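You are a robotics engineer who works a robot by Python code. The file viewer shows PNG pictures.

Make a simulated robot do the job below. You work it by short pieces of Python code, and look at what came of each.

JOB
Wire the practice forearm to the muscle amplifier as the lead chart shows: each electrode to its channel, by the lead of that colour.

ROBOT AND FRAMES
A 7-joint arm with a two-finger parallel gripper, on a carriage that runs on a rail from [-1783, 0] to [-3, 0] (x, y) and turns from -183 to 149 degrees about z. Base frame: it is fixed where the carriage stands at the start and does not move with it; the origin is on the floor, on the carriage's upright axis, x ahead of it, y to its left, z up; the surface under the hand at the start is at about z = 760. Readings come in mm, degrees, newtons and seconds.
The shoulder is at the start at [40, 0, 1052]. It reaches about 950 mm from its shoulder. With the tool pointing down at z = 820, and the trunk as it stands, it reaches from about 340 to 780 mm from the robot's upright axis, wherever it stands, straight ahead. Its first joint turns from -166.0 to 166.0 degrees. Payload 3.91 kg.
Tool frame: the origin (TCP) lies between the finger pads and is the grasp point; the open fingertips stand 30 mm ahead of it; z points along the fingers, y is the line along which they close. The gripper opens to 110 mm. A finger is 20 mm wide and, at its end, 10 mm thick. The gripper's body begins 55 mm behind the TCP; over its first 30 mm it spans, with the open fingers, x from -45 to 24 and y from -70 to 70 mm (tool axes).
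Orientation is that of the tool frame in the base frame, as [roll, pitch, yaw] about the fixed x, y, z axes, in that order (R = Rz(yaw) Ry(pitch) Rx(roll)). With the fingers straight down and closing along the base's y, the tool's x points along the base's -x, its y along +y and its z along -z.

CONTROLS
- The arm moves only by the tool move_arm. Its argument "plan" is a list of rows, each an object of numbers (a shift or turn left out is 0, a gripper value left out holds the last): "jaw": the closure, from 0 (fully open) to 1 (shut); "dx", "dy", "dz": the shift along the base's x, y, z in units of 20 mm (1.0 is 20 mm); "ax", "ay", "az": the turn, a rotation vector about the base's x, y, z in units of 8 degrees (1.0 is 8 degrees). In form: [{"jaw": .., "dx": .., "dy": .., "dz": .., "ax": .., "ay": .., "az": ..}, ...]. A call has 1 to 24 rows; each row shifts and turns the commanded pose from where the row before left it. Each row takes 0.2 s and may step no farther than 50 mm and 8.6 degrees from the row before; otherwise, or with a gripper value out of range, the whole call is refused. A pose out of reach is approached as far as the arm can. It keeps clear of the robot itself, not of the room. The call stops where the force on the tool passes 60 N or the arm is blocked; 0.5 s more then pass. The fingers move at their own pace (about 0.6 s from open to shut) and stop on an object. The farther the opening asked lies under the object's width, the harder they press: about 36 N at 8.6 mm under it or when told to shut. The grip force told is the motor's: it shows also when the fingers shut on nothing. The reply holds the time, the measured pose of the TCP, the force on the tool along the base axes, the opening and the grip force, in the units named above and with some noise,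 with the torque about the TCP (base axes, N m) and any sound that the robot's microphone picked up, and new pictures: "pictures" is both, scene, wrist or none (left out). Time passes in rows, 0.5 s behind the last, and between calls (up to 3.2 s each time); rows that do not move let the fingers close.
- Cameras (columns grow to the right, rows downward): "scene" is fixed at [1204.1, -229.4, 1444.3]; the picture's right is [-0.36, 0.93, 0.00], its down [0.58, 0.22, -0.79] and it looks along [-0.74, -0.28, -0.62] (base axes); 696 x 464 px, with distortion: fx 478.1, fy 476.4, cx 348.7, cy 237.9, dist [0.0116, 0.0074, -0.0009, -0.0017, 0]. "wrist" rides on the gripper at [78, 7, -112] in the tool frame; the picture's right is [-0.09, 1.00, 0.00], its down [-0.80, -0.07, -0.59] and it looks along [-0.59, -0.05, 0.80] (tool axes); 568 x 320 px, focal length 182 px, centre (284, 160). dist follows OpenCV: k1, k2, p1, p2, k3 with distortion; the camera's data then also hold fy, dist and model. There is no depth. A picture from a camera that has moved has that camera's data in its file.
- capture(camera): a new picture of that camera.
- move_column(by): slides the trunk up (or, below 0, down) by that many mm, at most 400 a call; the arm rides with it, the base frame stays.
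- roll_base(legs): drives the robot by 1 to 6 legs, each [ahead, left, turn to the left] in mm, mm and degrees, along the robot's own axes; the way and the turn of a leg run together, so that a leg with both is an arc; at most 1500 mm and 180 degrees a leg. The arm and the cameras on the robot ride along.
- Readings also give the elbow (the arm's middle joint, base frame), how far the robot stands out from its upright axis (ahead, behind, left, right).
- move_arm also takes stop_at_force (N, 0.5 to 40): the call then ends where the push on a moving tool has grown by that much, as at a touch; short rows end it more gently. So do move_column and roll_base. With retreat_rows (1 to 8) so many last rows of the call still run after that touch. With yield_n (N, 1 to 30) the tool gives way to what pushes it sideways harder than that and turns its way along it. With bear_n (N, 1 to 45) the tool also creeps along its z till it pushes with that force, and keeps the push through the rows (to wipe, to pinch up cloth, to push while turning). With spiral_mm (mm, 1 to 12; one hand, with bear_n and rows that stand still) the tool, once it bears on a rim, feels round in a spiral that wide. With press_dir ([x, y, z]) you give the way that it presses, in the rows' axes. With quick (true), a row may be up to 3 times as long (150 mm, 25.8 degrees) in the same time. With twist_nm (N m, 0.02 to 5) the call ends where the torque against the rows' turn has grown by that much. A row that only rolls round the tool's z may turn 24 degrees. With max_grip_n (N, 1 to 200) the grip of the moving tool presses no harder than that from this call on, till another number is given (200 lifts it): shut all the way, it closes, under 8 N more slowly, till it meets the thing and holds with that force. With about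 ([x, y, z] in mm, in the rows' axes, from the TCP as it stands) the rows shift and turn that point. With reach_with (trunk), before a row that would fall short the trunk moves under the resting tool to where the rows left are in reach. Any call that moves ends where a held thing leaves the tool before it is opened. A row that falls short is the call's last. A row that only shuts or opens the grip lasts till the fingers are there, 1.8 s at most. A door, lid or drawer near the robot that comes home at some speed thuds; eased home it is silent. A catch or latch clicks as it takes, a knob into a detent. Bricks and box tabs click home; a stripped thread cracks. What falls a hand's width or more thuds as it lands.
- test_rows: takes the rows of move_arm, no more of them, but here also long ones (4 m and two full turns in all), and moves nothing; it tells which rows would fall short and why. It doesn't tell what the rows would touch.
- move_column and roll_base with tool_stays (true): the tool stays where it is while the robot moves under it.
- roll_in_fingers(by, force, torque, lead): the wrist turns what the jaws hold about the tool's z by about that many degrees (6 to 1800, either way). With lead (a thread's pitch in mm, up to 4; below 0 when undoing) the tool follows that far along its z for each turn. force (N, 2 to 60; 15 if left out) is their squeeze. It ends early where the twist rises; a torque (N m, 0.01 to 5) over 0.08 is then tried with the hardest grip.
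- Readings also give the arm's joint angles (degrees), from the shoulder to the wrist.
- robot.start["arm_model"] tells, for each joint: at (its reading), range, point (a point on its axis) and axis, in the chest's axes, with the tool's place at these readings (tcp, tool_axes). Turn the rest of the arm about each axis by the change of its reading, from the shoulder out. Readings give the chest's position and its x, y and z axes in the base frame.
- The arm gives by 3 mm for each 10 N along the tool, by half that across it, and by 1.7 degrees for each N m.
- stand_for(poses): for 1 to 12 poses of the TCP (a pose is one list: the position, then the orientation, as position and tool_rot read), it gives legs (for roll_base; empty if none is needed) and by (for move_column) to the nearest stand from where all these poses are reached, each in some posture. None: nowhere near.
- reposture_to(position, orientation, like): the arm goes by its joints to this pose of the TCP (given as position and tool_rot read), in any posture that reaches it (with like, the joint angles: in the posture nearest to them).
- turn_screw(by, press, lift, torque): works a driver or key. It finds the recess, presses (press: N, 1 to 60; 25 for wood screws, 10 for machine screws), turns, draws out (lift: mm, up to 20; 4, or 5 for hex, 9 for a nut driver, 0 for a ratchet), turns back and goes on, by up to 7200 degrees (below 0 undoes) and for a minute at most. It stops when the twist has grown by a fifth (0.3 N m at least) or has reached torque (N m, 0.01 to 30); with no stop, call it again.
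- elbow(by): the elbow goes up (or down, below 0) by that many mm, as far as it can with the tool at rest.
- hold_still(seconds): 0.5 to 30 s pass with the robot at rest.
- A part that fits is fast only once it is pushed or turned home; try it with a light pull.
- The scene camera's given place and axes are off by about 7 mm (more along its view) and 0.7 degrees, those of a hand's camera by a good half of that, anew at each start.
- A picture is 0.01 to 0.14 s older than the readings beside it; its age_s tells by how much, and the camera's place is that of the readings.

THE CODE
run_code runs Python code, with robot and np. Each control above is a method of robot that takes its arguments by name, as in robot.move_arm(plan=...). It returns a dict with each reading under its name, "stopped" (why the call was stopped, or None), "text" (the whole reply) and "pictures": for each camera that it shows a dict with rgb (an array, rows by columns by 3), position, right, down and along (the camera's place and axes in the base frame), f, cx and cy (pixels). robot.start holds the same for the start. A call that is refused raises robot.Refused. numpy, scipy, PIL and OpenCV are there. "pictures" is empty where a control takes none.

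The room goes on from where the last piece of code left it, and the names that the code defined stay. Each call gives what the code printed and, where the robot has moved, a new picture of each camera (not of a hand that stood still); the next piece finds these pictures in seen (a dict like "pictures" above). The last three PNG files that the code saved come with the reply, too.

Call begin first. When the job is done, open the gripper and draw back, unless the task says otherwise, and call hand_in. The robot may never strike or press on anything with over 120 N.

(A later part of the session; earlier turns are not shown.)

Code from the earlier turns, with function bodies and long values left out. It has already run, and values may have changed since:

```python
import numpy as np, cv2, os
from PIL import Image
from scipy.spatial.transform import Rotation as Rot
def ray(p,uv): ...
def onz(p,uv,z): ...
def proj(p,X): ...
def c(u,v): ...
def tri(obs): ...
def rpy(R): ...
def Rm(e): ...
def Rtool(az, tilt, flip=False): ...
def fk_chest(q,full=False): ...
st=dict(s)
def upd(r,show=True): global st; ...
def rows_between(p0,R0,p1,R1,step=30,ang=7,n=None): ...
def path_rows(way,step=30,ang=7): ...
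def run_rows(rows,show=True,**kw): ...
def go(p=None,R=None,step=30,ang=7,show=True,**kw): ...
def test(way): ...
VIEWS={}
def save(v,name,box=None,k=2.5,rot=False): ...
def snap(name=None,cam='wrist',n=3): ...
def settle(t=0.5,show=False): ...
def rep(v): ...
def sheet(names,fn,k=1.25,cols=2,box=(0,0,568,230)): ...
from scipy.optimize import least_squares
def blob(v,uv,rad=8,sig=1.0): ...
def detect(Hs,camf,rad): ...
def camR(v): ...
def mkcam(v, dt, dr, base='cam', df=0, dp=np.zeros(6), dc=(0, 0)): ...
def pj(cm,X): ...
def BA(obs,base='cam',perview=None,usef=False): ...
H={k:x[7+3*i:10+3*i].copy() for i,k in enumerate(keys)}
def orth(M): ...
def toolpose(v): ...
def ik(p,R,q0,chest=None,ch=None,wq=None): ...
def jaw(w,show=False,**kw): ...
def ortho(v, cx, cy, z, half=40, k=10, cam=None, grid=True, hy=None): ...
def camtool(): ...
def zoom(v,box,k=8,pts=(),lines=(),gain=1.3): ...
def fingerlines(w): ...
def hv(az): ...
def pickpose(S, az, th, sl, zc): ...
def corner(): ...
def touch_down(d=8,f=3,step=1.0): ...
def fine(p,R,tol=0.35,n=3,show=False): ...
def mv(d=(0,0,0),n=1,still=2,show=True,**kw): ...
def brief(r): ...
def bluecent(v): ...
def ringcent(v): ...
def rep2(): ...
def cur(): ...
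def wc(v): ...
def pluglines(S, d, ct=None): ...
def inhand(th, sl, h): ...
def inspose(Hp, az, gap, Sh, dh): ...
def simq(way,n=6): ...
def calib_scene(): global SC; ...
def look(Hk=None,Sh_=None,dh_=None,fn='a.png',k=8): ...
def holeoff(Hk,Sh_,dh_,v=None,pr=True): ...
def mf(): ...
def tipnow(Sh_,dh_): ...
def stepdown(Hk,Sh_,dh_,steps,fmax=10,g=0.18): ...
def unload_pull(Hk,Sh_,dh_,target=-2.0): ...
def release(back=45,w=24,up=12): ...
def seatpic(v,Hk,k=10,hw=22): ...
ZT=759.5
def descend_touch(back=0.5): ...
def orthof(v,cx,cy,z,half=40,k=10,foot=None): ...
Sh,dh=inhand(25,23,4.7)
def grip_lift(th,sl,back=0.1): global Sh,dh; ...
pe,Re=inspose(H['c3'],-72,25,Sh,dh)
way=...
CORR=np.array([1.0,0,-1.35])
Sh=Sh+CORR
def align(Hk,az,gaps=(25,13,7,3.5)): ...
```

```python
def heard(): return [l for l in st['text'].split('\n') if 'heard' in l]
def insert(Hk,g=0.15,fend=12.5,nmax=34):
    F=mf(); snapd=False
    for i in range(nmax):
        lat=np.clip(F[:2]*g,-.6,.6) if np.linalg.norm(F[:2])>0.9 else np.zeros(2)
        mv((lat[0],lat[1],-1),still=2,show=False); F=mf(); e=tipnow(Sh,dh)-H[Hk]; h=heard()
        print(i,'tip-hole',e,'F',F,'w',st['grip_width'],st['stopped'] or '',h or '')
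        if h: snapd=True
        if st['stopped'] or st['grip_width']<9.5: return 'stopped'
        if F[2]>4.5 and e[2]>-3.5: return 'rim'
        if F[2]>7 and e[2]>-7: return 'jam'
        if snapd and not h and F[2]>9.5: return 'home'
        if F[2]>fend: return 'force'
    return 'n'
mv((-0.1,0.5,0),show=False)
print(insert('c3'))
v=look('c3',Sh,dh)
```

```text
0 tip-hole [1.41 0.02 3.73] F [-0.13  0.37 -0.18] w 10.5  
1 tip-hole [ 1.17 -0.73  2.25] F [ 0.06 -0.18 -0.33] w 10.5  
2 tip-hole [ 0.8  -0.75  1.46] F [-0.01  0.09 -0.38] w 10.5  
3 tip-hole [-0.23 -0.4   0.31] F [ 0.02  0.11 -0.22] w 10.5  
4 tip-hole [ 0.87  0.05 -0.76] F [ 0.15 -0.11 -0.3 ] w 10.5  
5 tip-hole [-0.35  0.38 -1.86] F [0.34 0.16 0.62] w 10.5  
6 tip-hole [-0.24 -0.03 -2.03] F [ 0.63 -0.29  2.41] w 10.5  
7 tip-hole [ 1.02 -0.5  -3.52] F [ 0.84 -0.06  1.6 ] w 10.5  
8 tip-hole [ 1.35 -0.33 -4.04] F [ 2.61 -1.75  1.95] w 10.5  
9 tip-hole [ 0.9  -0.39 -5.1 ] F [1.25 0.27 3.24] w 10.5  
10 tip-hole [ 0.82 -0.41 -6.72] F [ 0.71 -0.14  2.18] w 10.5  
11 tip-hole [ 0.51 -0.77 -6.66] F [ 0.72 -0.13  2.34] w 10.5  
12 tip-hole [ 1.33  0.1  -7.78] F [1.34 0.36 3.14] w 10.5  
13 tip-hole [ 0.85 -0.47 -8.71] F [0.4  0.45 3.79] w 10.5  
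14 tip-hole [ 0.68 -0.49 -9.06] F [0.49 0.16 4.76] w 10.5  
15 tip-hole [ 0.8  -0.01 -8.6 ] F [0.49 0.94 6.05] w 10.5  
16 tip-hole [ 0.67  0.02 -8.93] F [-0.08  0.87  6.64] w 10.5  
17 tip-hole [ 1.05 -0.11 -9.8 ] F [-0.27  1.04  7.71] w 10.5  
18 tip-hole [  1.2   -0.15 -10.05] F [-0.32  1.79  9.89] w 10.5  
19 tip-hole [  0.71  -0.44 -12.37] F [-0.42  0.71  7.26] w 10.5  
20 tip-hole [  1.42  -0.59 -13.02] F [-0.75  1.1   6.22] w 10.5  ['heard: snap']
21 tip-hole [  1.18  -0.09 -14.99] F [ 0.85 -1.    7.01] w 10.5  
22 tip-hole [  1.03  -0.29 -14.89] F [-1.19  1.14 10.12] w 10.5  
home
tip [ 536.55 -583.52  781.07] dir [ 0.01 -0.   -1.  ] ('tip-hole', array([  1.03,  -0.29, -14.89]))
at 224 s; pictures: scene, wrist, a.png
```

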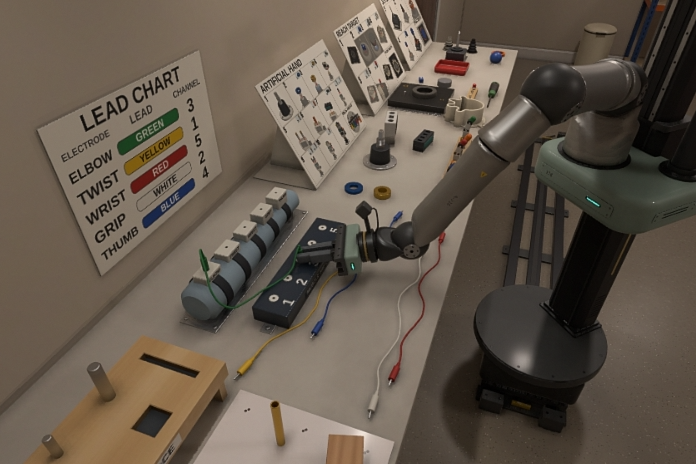

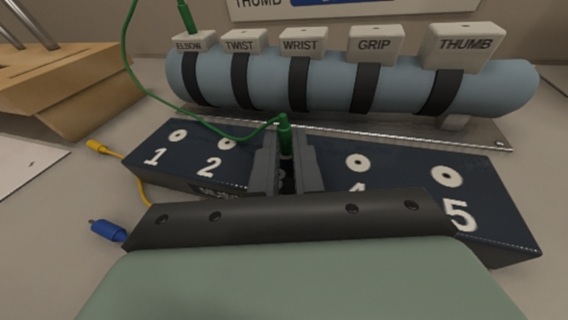

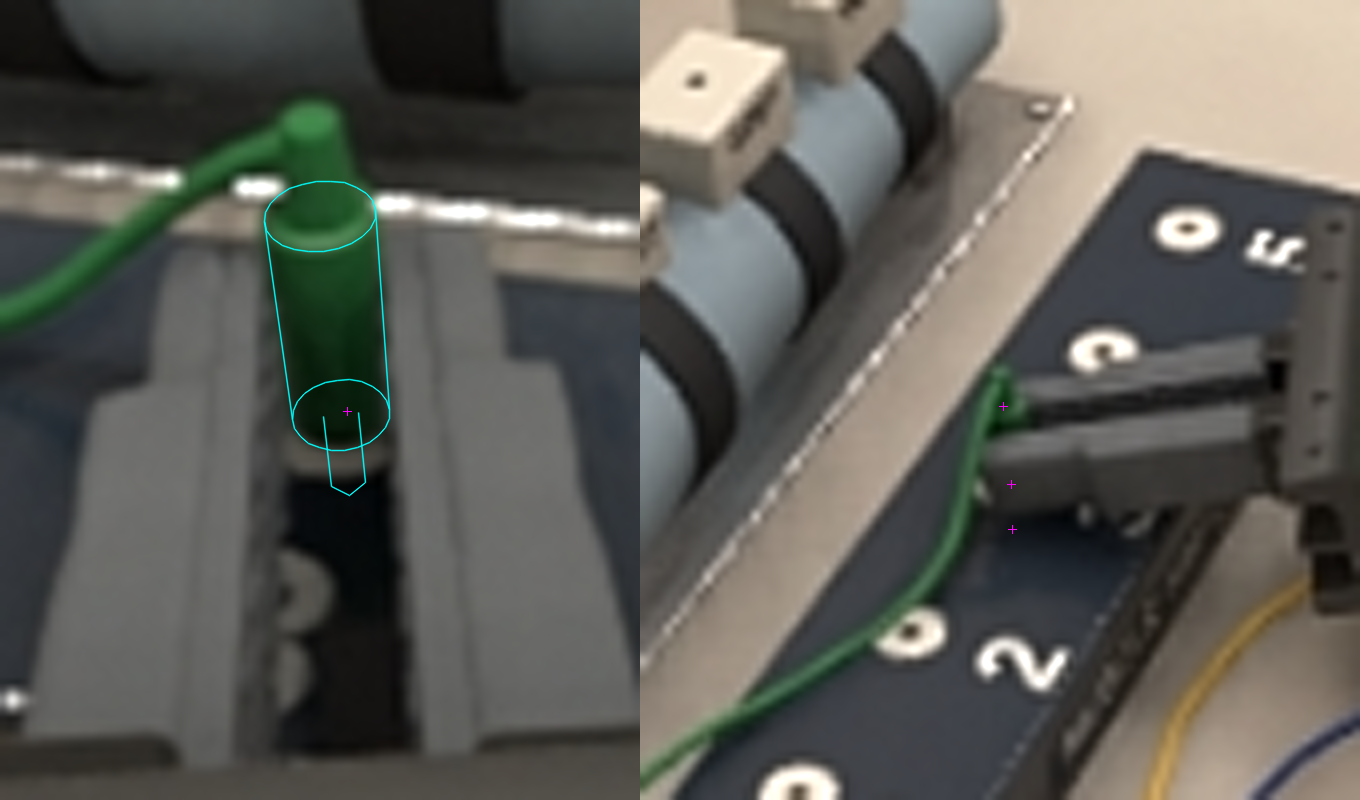

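```python
def finish(Hk,back=45,up=12,w=22):
    F=mf(); z0=np.mean([(tipnow(Sh,dh)-H[Hk])[2]])
    for i in range(14):
        d=1.3 if F[2]>3.5 else 0.6
        lat=np.clip(F[:2]*0.1,-.3,.3) if np.linalg.norm(F[:2])>1.2 else np.zeros(2)
        mv((lat[0],lat[1],d),still=2,show=False); F=mf()
        if heard(): print('!!',heard())
        if F[2]<-1.5: break
    print('pull: depth before',round(z0,1),'now',(tipnow(Sh,dh)-H[Hk]),'F',F)
    for i in range(8):
        lat=np.clip(F[:2]*0.1,-.3,.3) if np.linalg.norm(F[:2])>1.2 else np.zeros(2)
        mv((lat[0],lat[1],-0.9),still=2,show=False); F=mf()
        if heard(): print('!!',heard())
        if F[2]>2.5: break
    print('press:',(tipnow(Sh,dh)-H[Hk]),'F',F)
    release(back,w,up)
    v=snap('seat_'+Hk,n=4); Image.fromarray(seatpic(v,Hk,12)).save('a.png')
finish('c3')
```

```text
pull: depth before -14.9 now [  0.59  -0.24 -14.98] F [-0.39 -0.69 -2.27]
press: [  0.66   0.18 -14.65] F [-1.6   0.23  3.77]
t 233.3 pos [515.0, -516.4, 832.2] rot [-178.7, -78.0, -73.4] F [0.7, -0.4, -0.5] T [-0.05, 0.0, 0.04] w 21.6 0.1 q [-28.2, 65.6, -23.0, 96.5, -131.7, 49.6, 0.4] ['mean force: [-0.08, 0.42, 0.08]']
at 233 s; pictures: scene, wrist, a.png
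```

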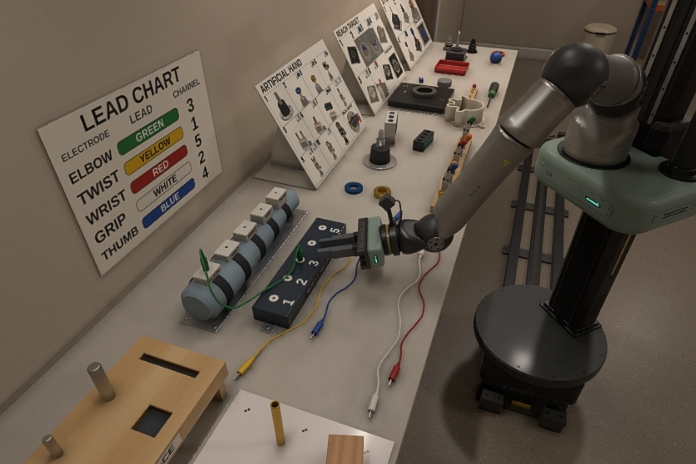

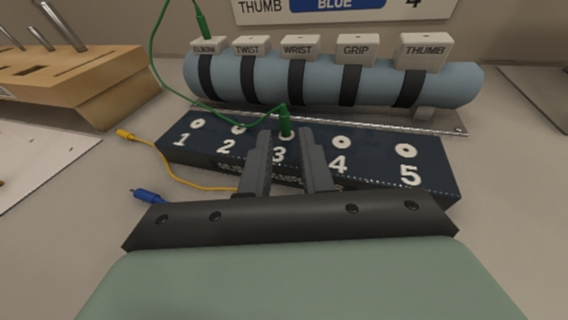

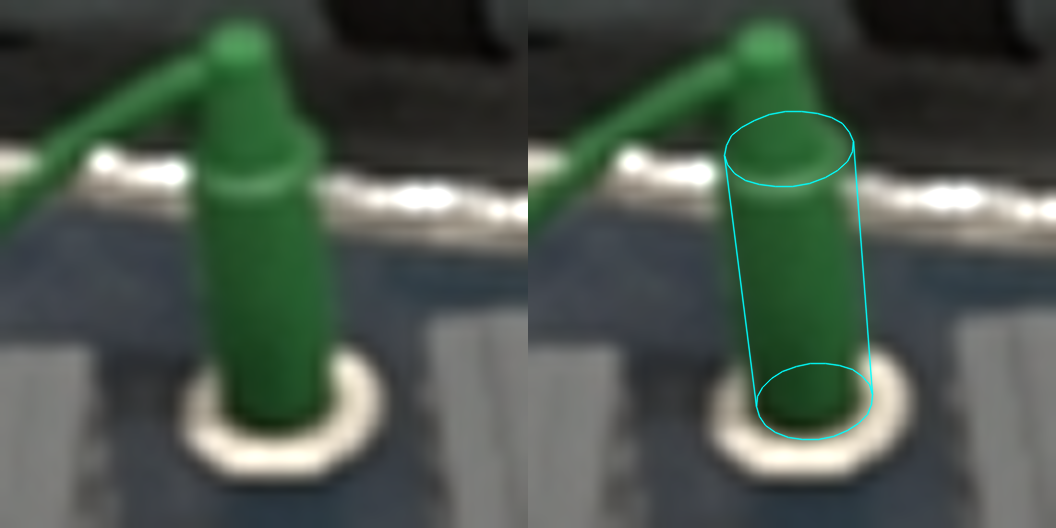

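```python
way=[((505,-490,900),Rtool(-72,70)),((480,-450,950),Rtool(-90,20)),((450,-450,950),Rtool(45,0,True)),((450,-450,950),Rtool(-45,0,True)),((450,-450,950),Rtool(-120,0,True)),((460,-470,900),Rtool(0,0))]
print(test(way)['text']); simq(way,4)
run_rows(path_rows(way,step=30,ang=8)); settle()
jaw(60)
v=snap('last',n=4); Image.fromarray(ortho(v,400,-470,764,half=170,hy=130,k=4)).save('o.png')
```

```text
every row is in reach
  q [ -30.58   51.79  -24.09  105.17 -130.36   39.06   -6.35] 0.0
  q [   5.02   39.38   18.57   89.11  -38.98   47.07 -101.64] 0.0
  q [ 11.8   41.8   19.27  82.56 -14.99  58.18 -79.75] 0.0
  q [-1.53 40.41 -1.37 82.56  1.07 57.05 -0.69] 0.0
  q [-12.61  41.69 -18.55  82.55  14.44  58.1   65.2 ] 0.0
  q [-18.17  51.   -30.31  78.48  27.6   57.88 116.85] 0.0
t 243.6 pos [460.4, -471.0, 901.1] rot [-180.0, 0.4, 0.1] F [-0.5, -0.3, 0.4] T [0.02, -0.05, 0.02] w 21.6 0.1 q [-21.9, 53.0, -37.1, 78.1, 33.4, 60.3, 113.5]
at 245 s; pictures: scene, wrist, o.png
```

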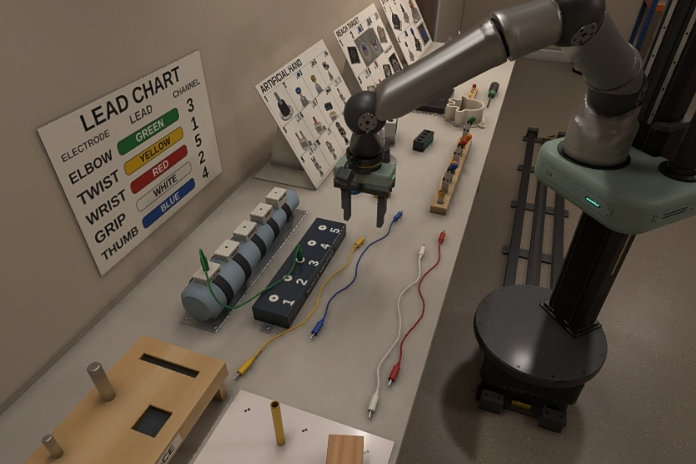

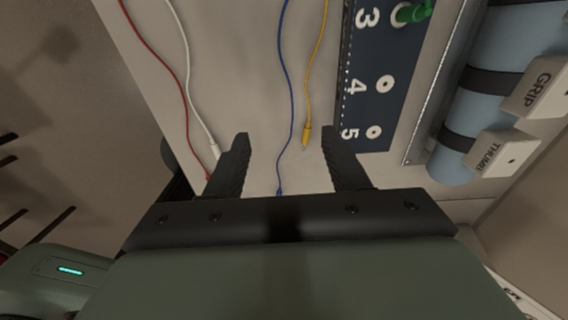

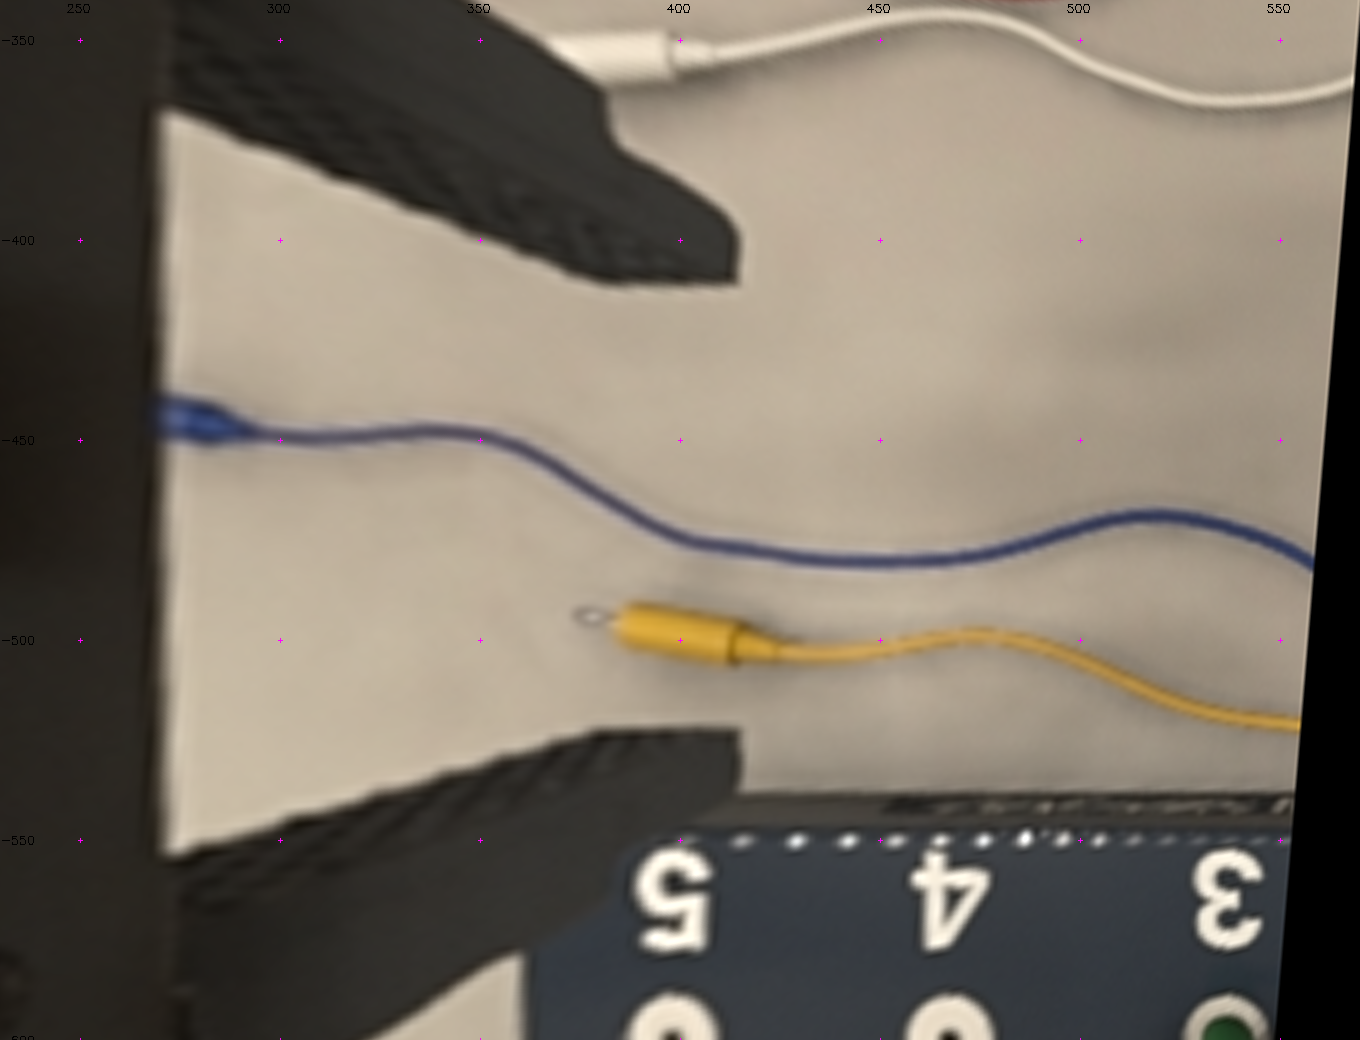

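```python
jaw(24)
def hover(S,az,th=12,zc=24,sl=26,half=40):
    p,R=pickpose(S,az,th,sl,ZT+zc); t=test([(p,R)])['text']
    if 'every row' not in t: print(t); return
    go(p,R); settle()
    v=snap('last',n=4); cc=np.array(S)-hv(az)[:2]*12
    Image.fromarray(orthof(v,round(cc[0]),round(cc[1]),765,half=half,k=10)).save('o.png')
go((300,-447,860),Rtool(170,8,True),show=False)
hover((256,-441),168)
```

```text
t 248.0 pos [279.4, -446.2, 817.6] rot [179.8, 12.1, -12.1] F [-0.2, 0.7, -0.5] T [0.02, -0.03, 0.02] w 23.6 0.1 q [-20.7, 53.1, -41.7, 103.3, 33.6, 46.8, 110.0]
at 248 s; pictures: scene, wrist, o.png
```

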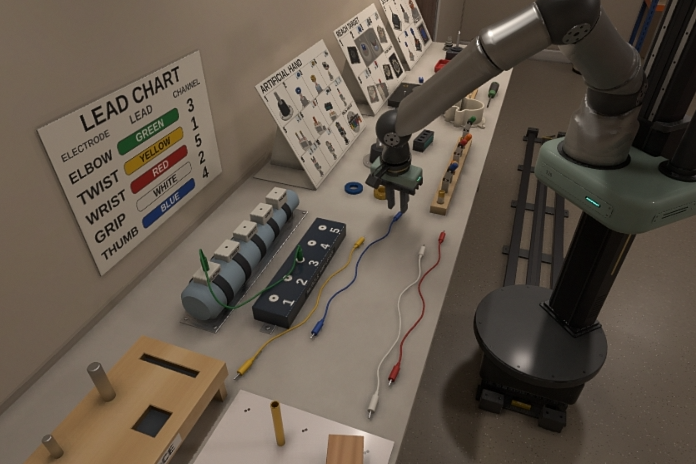

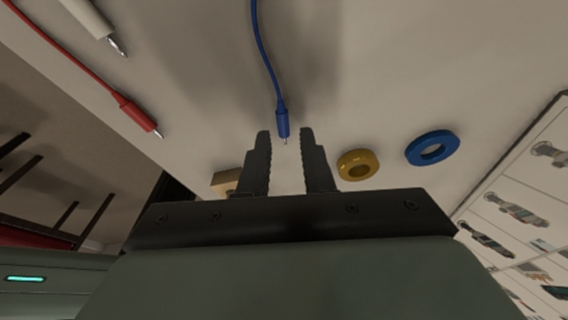

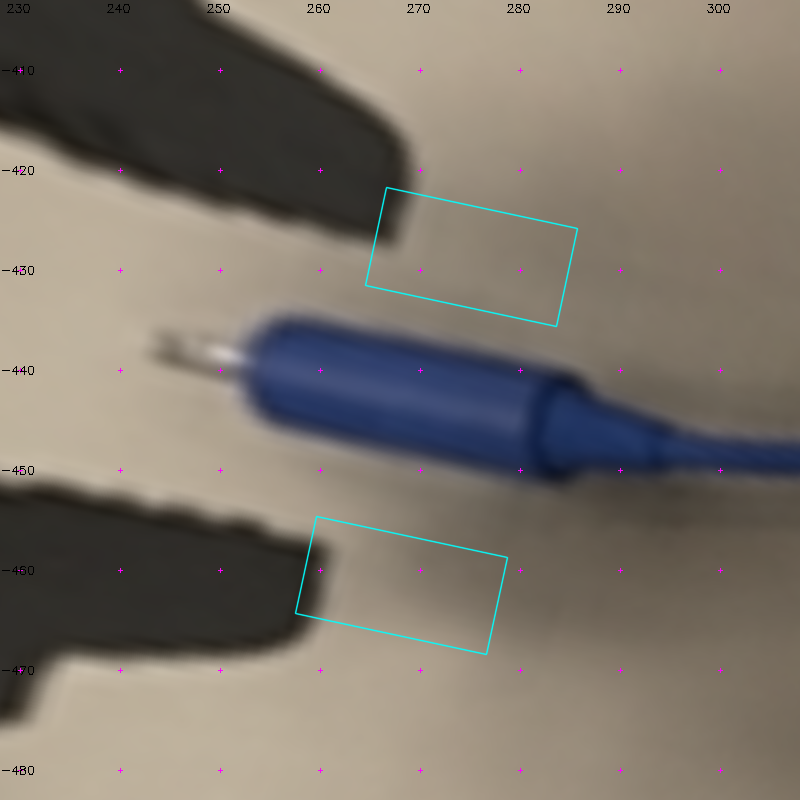

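```python
def pick(S,az,th=12,sl=24.5,w=22):
    global Sh
    if abs(st['grip_width']-w)>2.9: jaw(w)
    p,R=pickpose(S,az,th,sl,ZT+14); go(p,R,show=False); fine(p,R,tol=0.8,n=2)
    ok=grip_lift(th,sl)
    if ok: Sh=Sh+CORR
    return ok
print(pick((256.7,-440),168))
```

```text
t 253.2 pos [279.7, -445.9, 792.5] rot [179.9, 12.1, -12.1] F [-0.4, -0.2, -0.1] T [-0.01, -0.02, -0.02] w 23.6 0.2 q [-19.7, 55.6, -39.7, 103.1, 35.2, 44.4, 109.5] ["stopped in row 9: the force on the tool changed by as much as was asked; the commanded pose now lies on the row's line, as far along as the tool got"]
touch: corner z 759.98 F [-1.04  1.98  2.91]
clear: F [ 0.01 -0.6   0.28] corner [ 282.17 -446.09  759.84]
t 258.3 pos [279.7, -446.0, 792.4] rot [179.8, 12.0, -12.1] F [0.1, 0.3, -0.1] T [0.03, -0.03, -0.04] w 10.6 35.9 q [-19.7, 55.6, -39.7, 103.1, 35.2, 44.4, 109.5] ['mean force: [-0.24, -0.08, 0.29]']
t 258.8 pos [279.7, -446.1, 792.4] rot [179.8, 12.0, -12.1] F [0.4, 0.2, 0.1] T [0.01, 0.02, 0.0] w 10.6 35.9 q [-19.7, 55.6, -39.7, 103.1, 35.2, 44.4, 109.5] ['mean force: [0.21, -0.19, -0.14]']
t 259.7 pos [279.1, -444.6, 795.7] rot [179.8, 12.0, -12.1] F [0.0, 0.1, -0.5] T [0.01, 0.03, 0.01] w 10.6 36.6 q [-19.9, 55.2, -40.0, 103.2, 34.9, 44.7, 109.6] ['mean force: [-0.24, 0.17, 0.07]']
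t 261.0 pos [278.8, -444.8, 814.4] rot [179.8, 12.0, -12.1] F [1.0, -0.1, -0.1] T [-0.02, 0.0, -0.01] w 10.6 36.1 q [-20.8, 53.3, -41.4, 103.6, 33.7, 46.4, 110.1] ['mean force: [-0.06, -0.01, 0.2]']
True
at 261 s; pictures: scene, wrist, a.png
```

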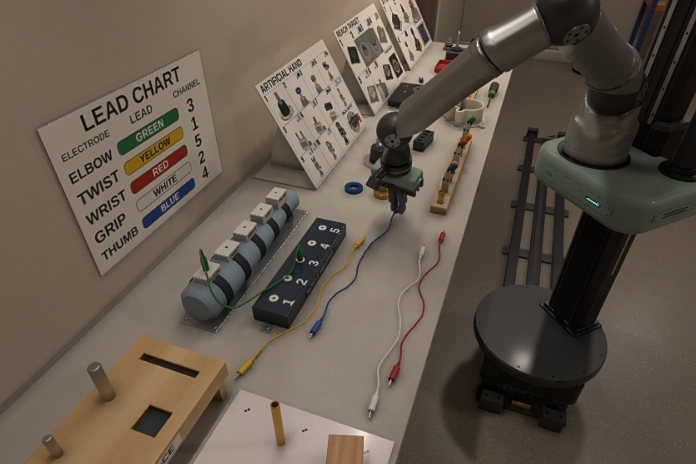

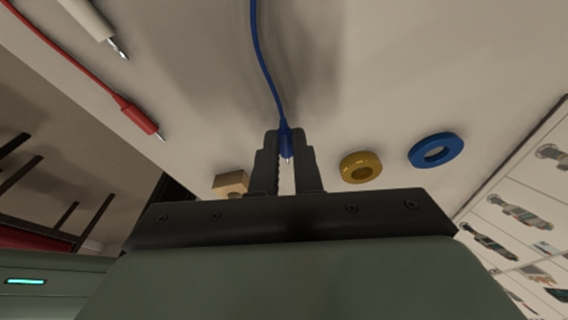

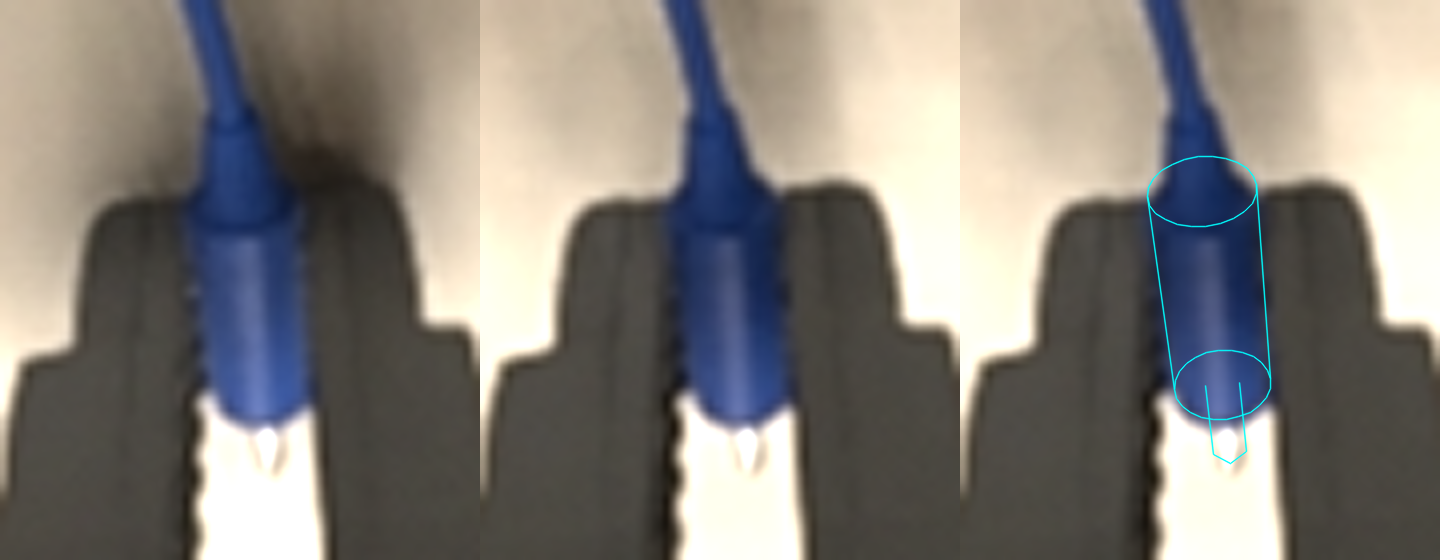

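```python
def sethand(th,sl,h=5.2):
    global Sh,dh
    Sh,dh=inhand(th,sl,h); Sh=Sh+CORR
sethand(12,26.2)
def top(fn='o.png'):
    sc=snap('lasts',cam='scene',n=4); Image.fromarray(ortho(sc,530,-500,764,half=320,hy=220,k=2,cam=SC)).save(fn)
way=[((280,-420,880),Rtool(-12,-5)),((280,-350,960),Rtool(-15,10))]
print(test(way)['text']); run_rows(path_rows(way,step=12,ang=4)); settle(); top()
```

```text
every row is in reach
t 264.5 pos [280.9, -349.1, 960.2] rot [-180.0, -9.8, -14.7] F [-0.1, 0.7, -0.1] T [-0.01, 0.01, -0.01] w 10.8 36.2 q [-32.3, 18.3, -47.1, 127.4, 34.4, 37.6, 109.5]
at 265 s; pictures: scene, wrist, o.png
```

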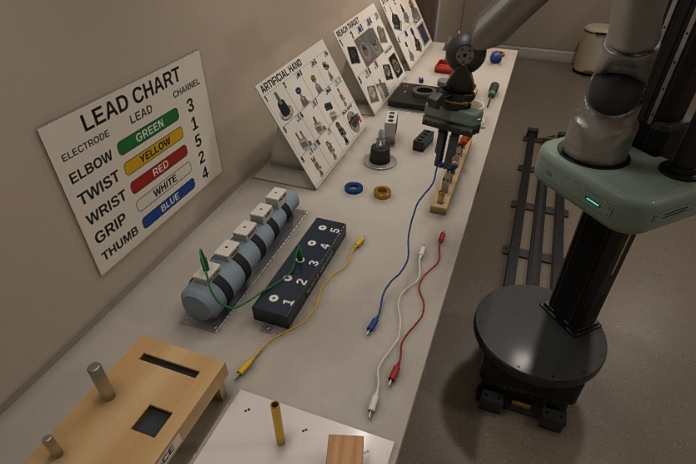

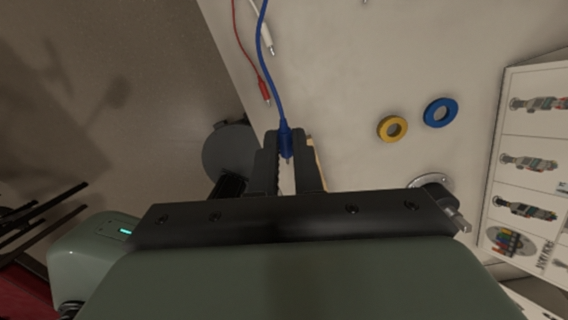

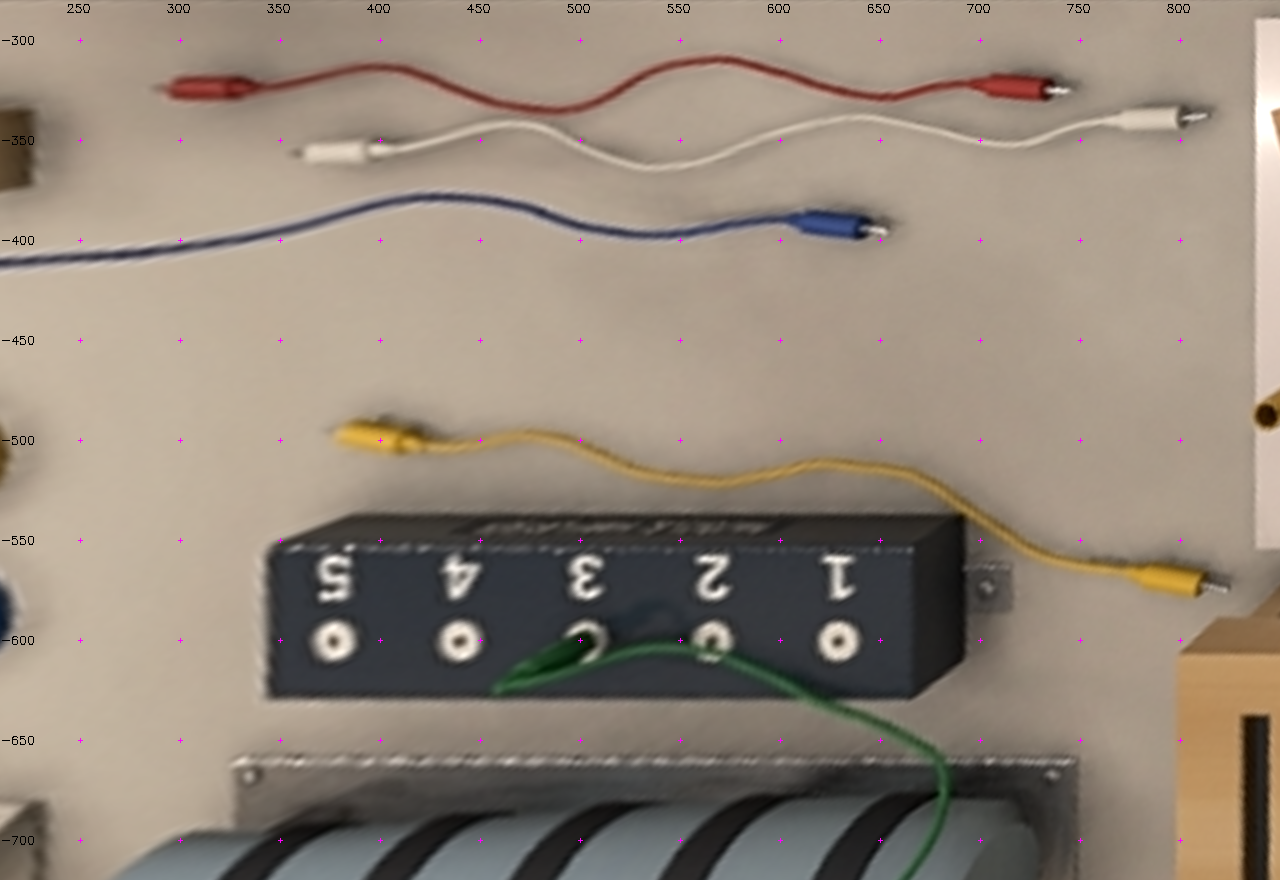

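```python
pe,Re=inspose(H['c4'],-35,25,Sh,dh); print(pe)
way=[((400,-390,950),Rtool(-10,30)),((440,-490,930),Rtool(-15,65)),(pe+[0,0,40],Re),(pe,Re),(pe-[0,0,42],Re)]
print(test(way)['text']); simq(way)
run_rows(path_rows(way[:3],step=12,ang=4)); settle(); top()
```

```text
[ 454.79 -568.89  856.33]
every row is in reach
  q [-17.73  26.02 -28.24 118.44  69.2   33.6   80.34] 0.0
  q [ -1.44  42.37 -20.29 112.2  122.46  58.01  33.57] 0.0
  q [ -1.17  54.19 -17.5  104.52 155.07  62.32  22.75] 0.0
  q [ -0.66  59.49 -16.77 102.28 156.97  64.95  21.24] 0.0
  q [ -0.09  65.16 -15.98  99.21 158.72  67.16  19.89] 0.0
t 271.6 pos [454.7, -569.6, 895.5] rot [-179.2, -77.9, -35.5] F [-0.3, -0.7, 0.1] T [0.02, 0.03, 0.03] w 10.8 36.0 q [2.0, 53.8, -13.8, 104.1, 154.0, 61.1, 20.5]
at 272 s; pictures: scene, wrist, o.png
```

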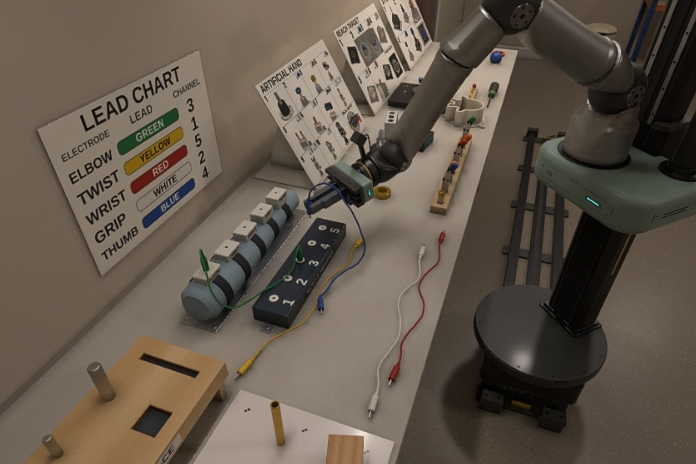

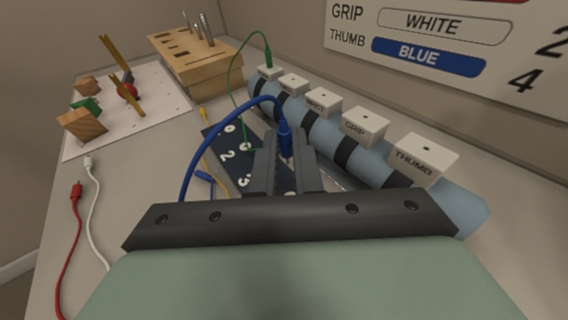

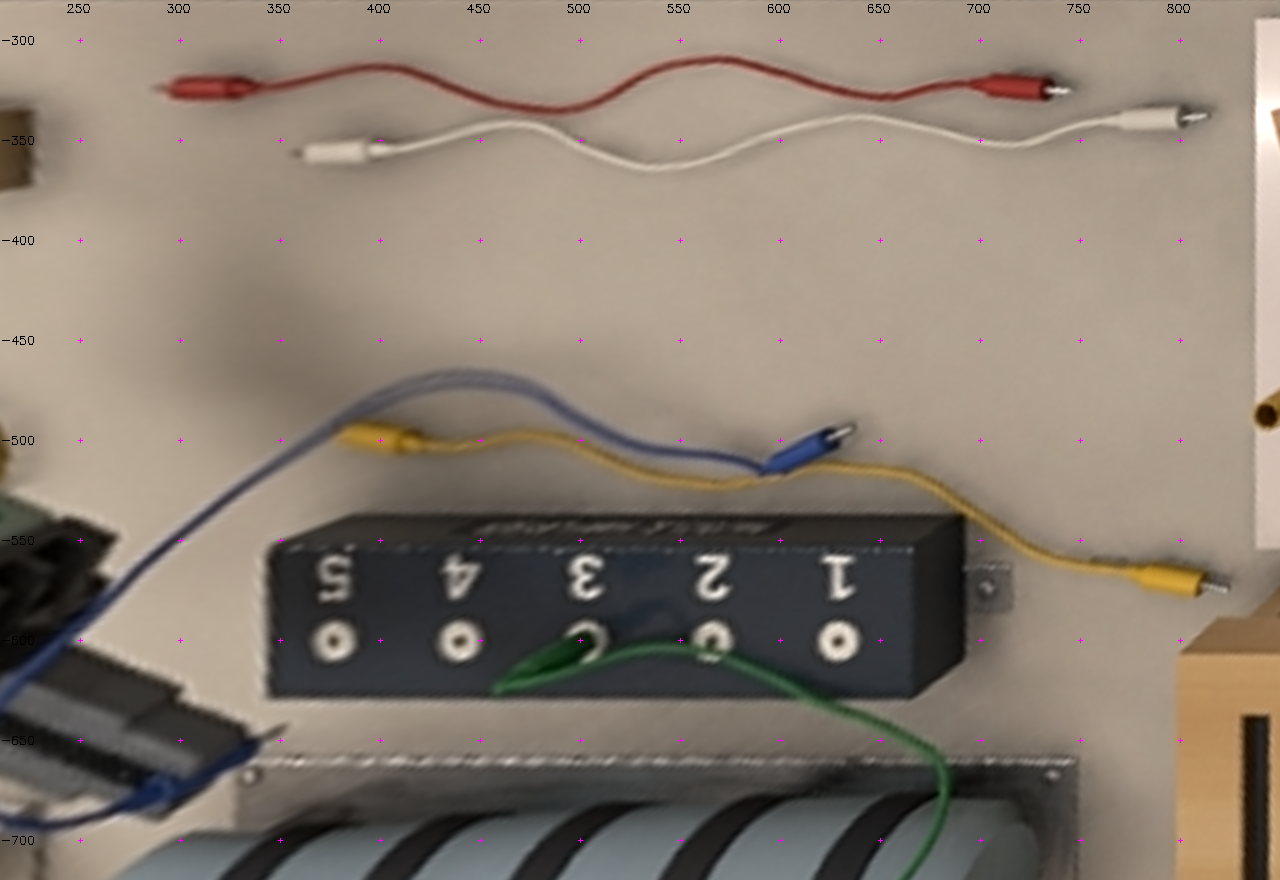

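```python
for az in(-52,-57,-62):
    pe,Re=inspose(H['c4'],az,25,Sh,dh)
    way=[(pe+[0,0,40],Re),(pe,Re),(pe-[0,0,42],Re)]
    print(az,test(way)['text']); simq(way,4)
    q,_=ik(way[-1][0],Re,[-30,70,-50,100,150,60,20],wq=np.array([0,0,0,0,.05,0,0])); 
    t,Rt,P,A=fk_chest(q,True); ch=np.array(st['chest axes']).T; print('   alt',q,'elbow',ch@P[3]+st['chest position'],'wrist',ch@P[5]+st['chest position'])
```

```text
-52 would fall short: row 1, 2, 3 (row 1: joint 5 at its end (1 is at the shoulder); short by 5.0 mm and 10.0 degrees; another posture of the arm reaches the last pose; with reach_with the robot looks for a place from which the rows are in reach)
  q [  59.01  118.     89.93  106.34  164.     54.85 -102.78] 23.46
  q [  59.55  118.     86.37  104.25  164.     53.   -100.24] 14.38
  q [ 59.44 117.44  82.45 101.55 164.    51.36 -96.83] 4.91
   alt [ 59.44 117.44  82.45 101.55 164.    51.37 -96.83] elbow [ -22.47 -362.36  876.17] wrist [ 336.22 -403.92  850.33]
-57 would fall short: row 1, 2, 3 (row 1: joint 5 at its end (1 is at the shoulder); short by 7.0 mm and 15.0 degrees; another posture of the arm reaches the last pose; with reach_with the robot looks for a place from which the rows are in reach)
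  q [  56.37  118.     90.84  106.05  164.     61.76 -102.62] 20.2
  q [ 56.99 118.    87.07 104.01 164.    59.9  -99.61] 11.84
  q [ 56.99 118.    83.42 101.31 164.    58.16 -96.44] 3.14
   alt [ 56.99 118.    83.42 101.31 164.    58.16 -96.44] elbow [  -7.82 -362.8   873.46] wrist [ 352.33 -393.05  852.76]
-62 would fall short: row 1, 2, 3 (row 1: joint 5 at its end (1 is at the shoulder); short by 10.0 mm and 21.0 degrees; another posture of the arm reaches the last pose; with reach_with the robot looks for a place from which the rows are in reach)
  q [  53.5   118.     91.98  105.27  164.     68.35 -102.42] 16.93
  q [ 54.2  118.    87.98 103.26 164.    66.5  -98.92] 9.49
  q [ 54.23 118.    84.11 100.55 164.    64.8  -95.26] 1.75
   alt [-53.6  118.   -89.1   99.67 164.    31.92 129.37] elbow [365.43 -19.95 876.61] wrist [ 392.79 -380.88  882.44]
at 272 s; pictures: scene, wrist
```

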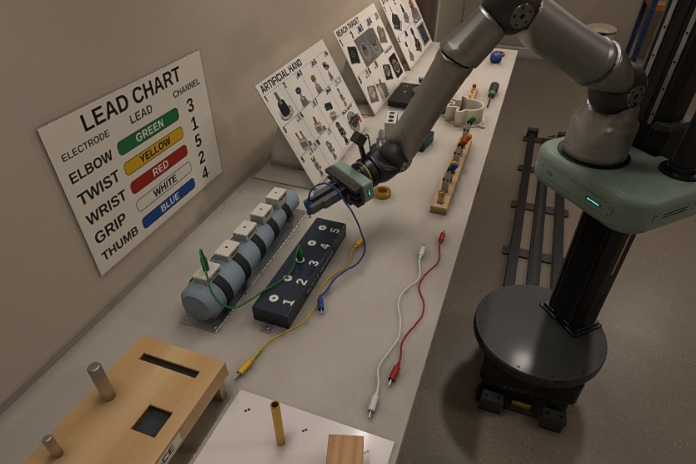

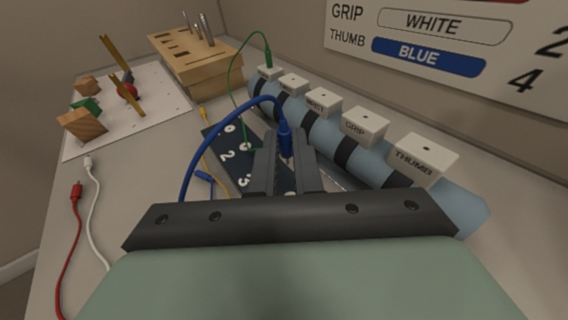

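```python
ch=np.array(st['chest axes']).T
def ikc(p,R,q0,dz,j3):
    chest=np.array(st['chest position'])+[0,0,dz]; pc=ch.T@(np.array(p)-chest); Rc=ch.T@R
    def f(q):
        t,Rt=fk_chest(q); return np.concatenate([t-pc,Rot.from_matrix(Rt@Rc.T).as_rotvec(degrees=True)*3,[q[2]-j3]])
    s_=least_squares(f,q0); t,Rt,P,A=fk_chest(s_.x,True)
    return s_.x,np.linalg.norm(s_.fun),ch@P[3]+chest
for az in(-42,-46,-50):
    pe,Re=inspose(H['c4'],az,-15,Sh,dh)
    for dz in(90,0,-150,-250):
        out=[]
        for j3 in(-60,-40,-20,0,20,40,60):
            q,e,el=ikc(pe,Re,[j3*.7,60,j3,100,160,60,20-j3],dz,j3); out.append('%4d/%4d'%(q[4],el[2]))
        print(az,dz,' '.join(out))
sc=snap('lasts',cam='scene',n=6); p,R=cur()
def boxlines(x0,x1,y0,y1,z0,z1):
    C=np.array([[x,y,z] for x in(x0,x1) for y in(y0,y1) for z in(z0,z1)],float)@R.T+p; U=proj(SC,C)
    return [U[[i,j]] for i in range(8) for j in range(i+1,8) if bin(i^j).count('1')==1]
Image.fromarray(zoom(sc,(290,120,420,230),k=9,gain=2,lines=boxlines(-45,-24,-22,22,-100,-55)+boxlines(-24,24,-70,70,-85,-55))).save('a.png')
```

```text
-42 90  195/1040  184/1134  174/1186  165/1202  158/1186  152/1134  149/1040
-42 0  184/1039  176/1133  170/1180  165/1194  161/1180  159/1133  160/1039
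-42 -150  164/1052  162/1120  162/1149  163/1158  165/1149  168/1120  175/1052
-42 -250  152/1043  153/1087  155/1105  159/1110  164/1105  171/1087  183/1043
-46 90  198/1039  189/1134  180/1187  172/1203  164/1187  157/1134  153/1039
-46 0  187/1039  181/1134  175/1181  171/1195  168/1181  165/1134  164/1039
-46 -150  168/1053  168/1121  169/1151  170/1159  172/1151  175/1121  180/1053
-46 -250  156/1045  159/1089  163/1106  168/1111  173/1106  180/1089  189/1045
-50 90  201/1039  194/1134  186/1187  178/1204  170/1187  162/1134  156/1039
-50 0  190/1039  186/1134  182/1182  178/1196  174/1182  170/1134  167/1039
-50 -150  172/1054  174/1122  175/1151  177/1159  180/1151  182/1122  185/1054
-50 -250  161/1046  166/1089  172/1107  177/1112  182/1107  188/1089  195/1046
at 272 s; pictures: a.png
```

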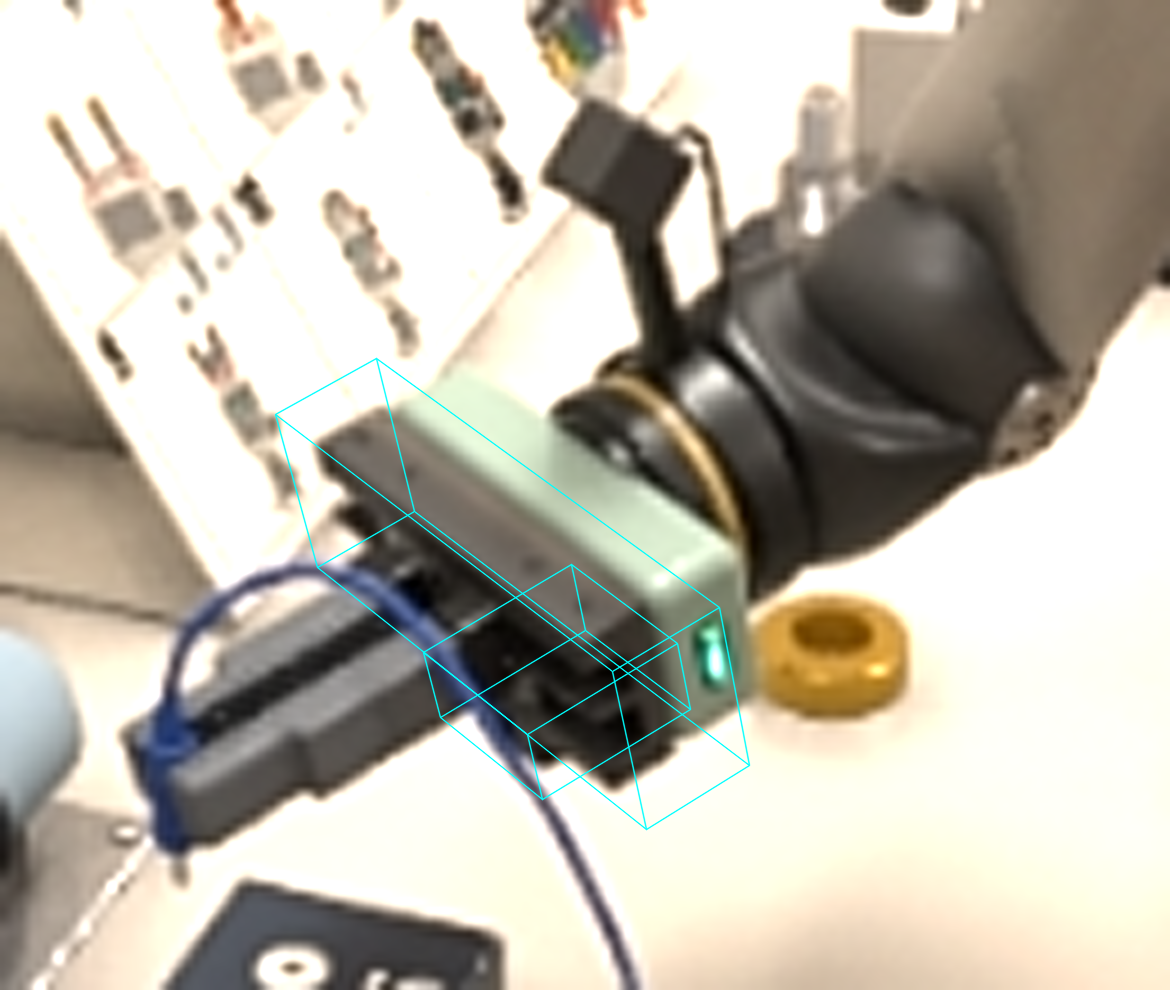

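```python
outs=[]
for n in('s1','sb7','g1'):
    v=VIEWS[n]; p,R=v['tcp'],v['R']; u=proj(SC,p+R@np.array([0,0,-80.])).astype(int)
    box=(u[0]-40,u[1]-40,u[0]+40,u[1]+40)
    outs.append(np.vstack([zoom(v,box,k=6,gain=2),zoom(v,box,k=6,gain=2,lines=boxlines(-45,-24,-22,22,-120,-80)+boxlines(-22,22,-65,65,-62,-55))]))
Image.fromarray(np.hstack(outs)).save('a.png')
```

```text
Traceback (most recent call last):
  File "code54", line 4, in <module>
    v=VIEWS[n]; p,R=v['tcp'],v['R']; u=proj(SC,p+R@np.array([0,0,-80.])).astype(int)
                    ~^^^^^^^
KeyError: 'tcp'
at 272 s; pictures: none, as the robot has not moved
```

```python
VIEWS['s1']['tcp'],VIEWS['s1']['R']=VIEWS['a1']['tcp'],VIEWS['a1']['R']
outs=[]
for n in('s1','sb7','g1'):
    v=VIEWS[n]; p,R=v['tcp'],v['R']; u=proj(SC,p+R@np.array([0,0,-80.])).astype(int)
    box=(u[0]-40,u[1]-40,u[0]+40,u[1]+40)
    outs.append(np.vstack([zoom(v,box,k=6,gain=2),zoom(v,box,k=6,gain=2,lines=boxlines(-45,-24,-22,22,-120,-80)+boxlines(-22,22,-65,65,-62,-55))]))
Image.fromarray(np.hstack(outs)).save('a.png')
```

```text
at 272 s; pictures: a.png
```

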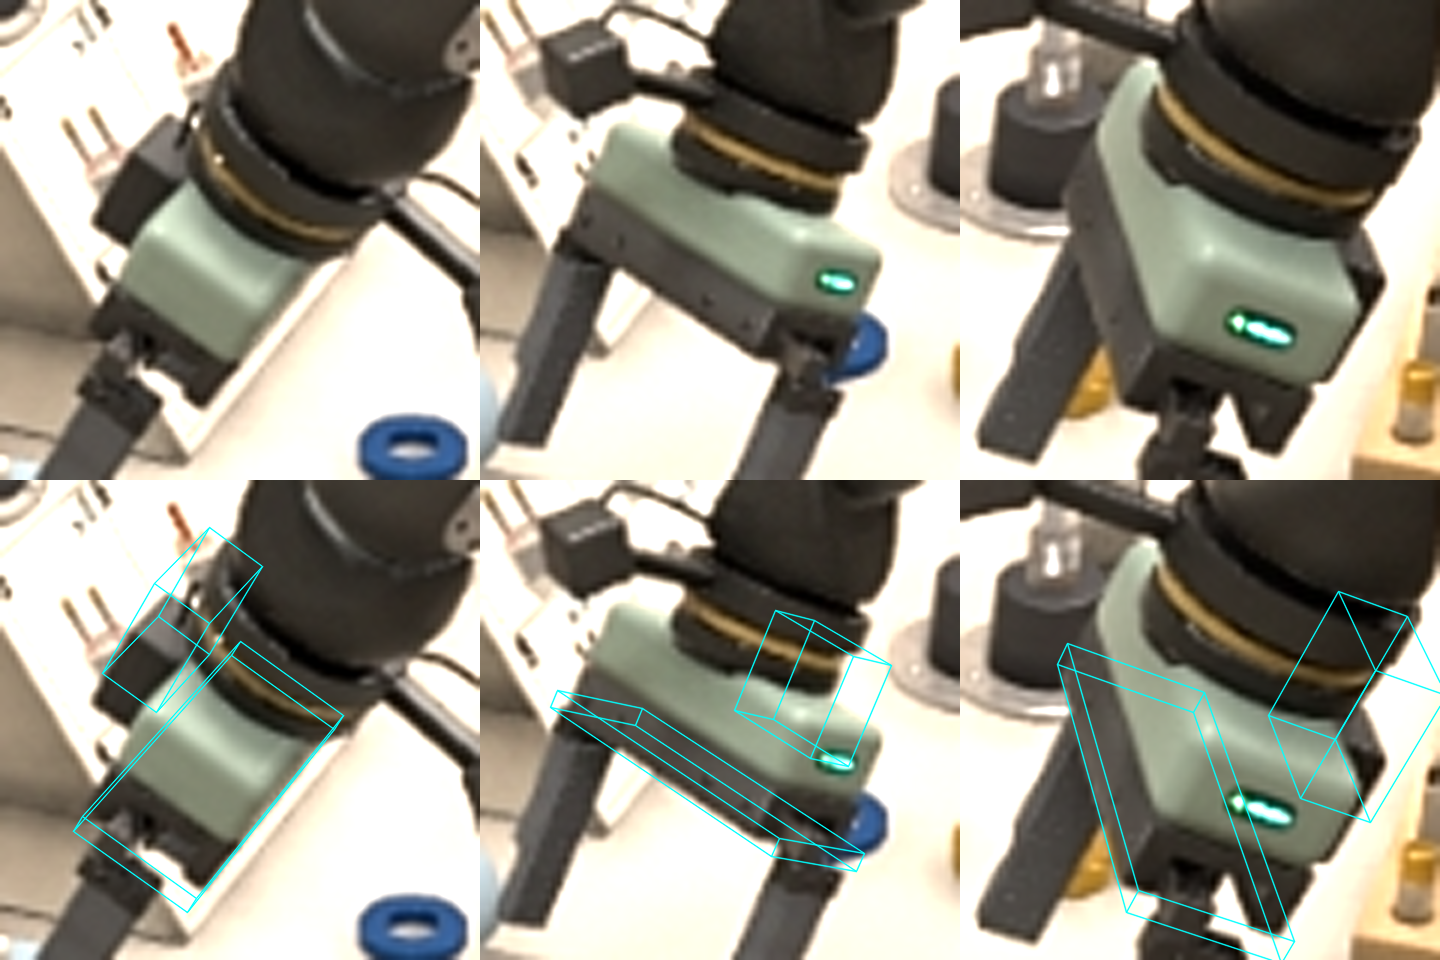

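```python
pe,Re=inspose(H['c4'],-40,25,Sh,dh)
way=[(pe+[0,0,40],Re),(pe,Re),(pe-[0,0,46],Re)]
t=test(way)['text']; print(t); simq(way,3)
if 'every row' in t:
    go(*way[0],step=10,ang=3)
    print(align('c4',-40)); brief(st)
    v=look('c4',Sh,dh)
```

```text
every row is in reach
  q [ -0.31  53.18 -13.65 105.97 162.21  60.    17.29] 0.0
  q [  0.05  58.56 -13.12 103.7  163.74  62.88  16.19] 0.0
  q [  4.42  64.24  -7.62 100.28 164.    64.54  11.13] 0.0
t 273.3 pos [456.7, -567.4, 896.1] rot [179.3, -78.4, -39.3] F [-0.2, -0.6, 0.0] T [0.02, 0.04, 0.02] w 10.8 36.2 q [-0.2, 53.3, -13.5, 105.9, 162.3, 60.3, 16.9] 
hole px [288.65 177.69] score 20.8 seen-map [1.18 0.27] hole-tip seen [  0.19   0.25 -23.31] map [ -0.99  -0.02 -23.31]
hole px [287.76 170.99] score 18.5 seen-map [ 1.38 -0.23] hole-tip seen [  1.83  -0.79 -14.08] map [  0.44  -0.56 -14.08]
hole px [287.84 167.35] score 15.7 seen-map [1.03 0.3 ] hole-tip seen [ 0.43 -0.33 -6.43] map [-0.61 -0.63 -6.43]
hole px [287.35 166.19] score 16.2 seen-map [ 1.54 -0.14] hole-tip seen [-0.03  0.46 -3.51] map [-1.57  0.6  -3.51]
[-0.57  0.51 -3.51]
t 278.8 pos [458.3, -567.4, 835.2] rot [-179.5, -77.7, -40.4] F [-0.1, 0.1, -0.3] T [-0.01, -0.01, -0.01] w 10.8 36.3 q [2.9, 60.8, -9.5, 102.0, 163.6, 62.9, 13.2] ['mean force: [-0.01, 0.42, -0.12]']
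tip [ 476.93 -583.89  799.44] dir [-0.  0. -1.] ('tip-hole', array([ 1.57, -0.6 ,  3.51]))
at 279 s; pictures: scene, wrist, a.png
```

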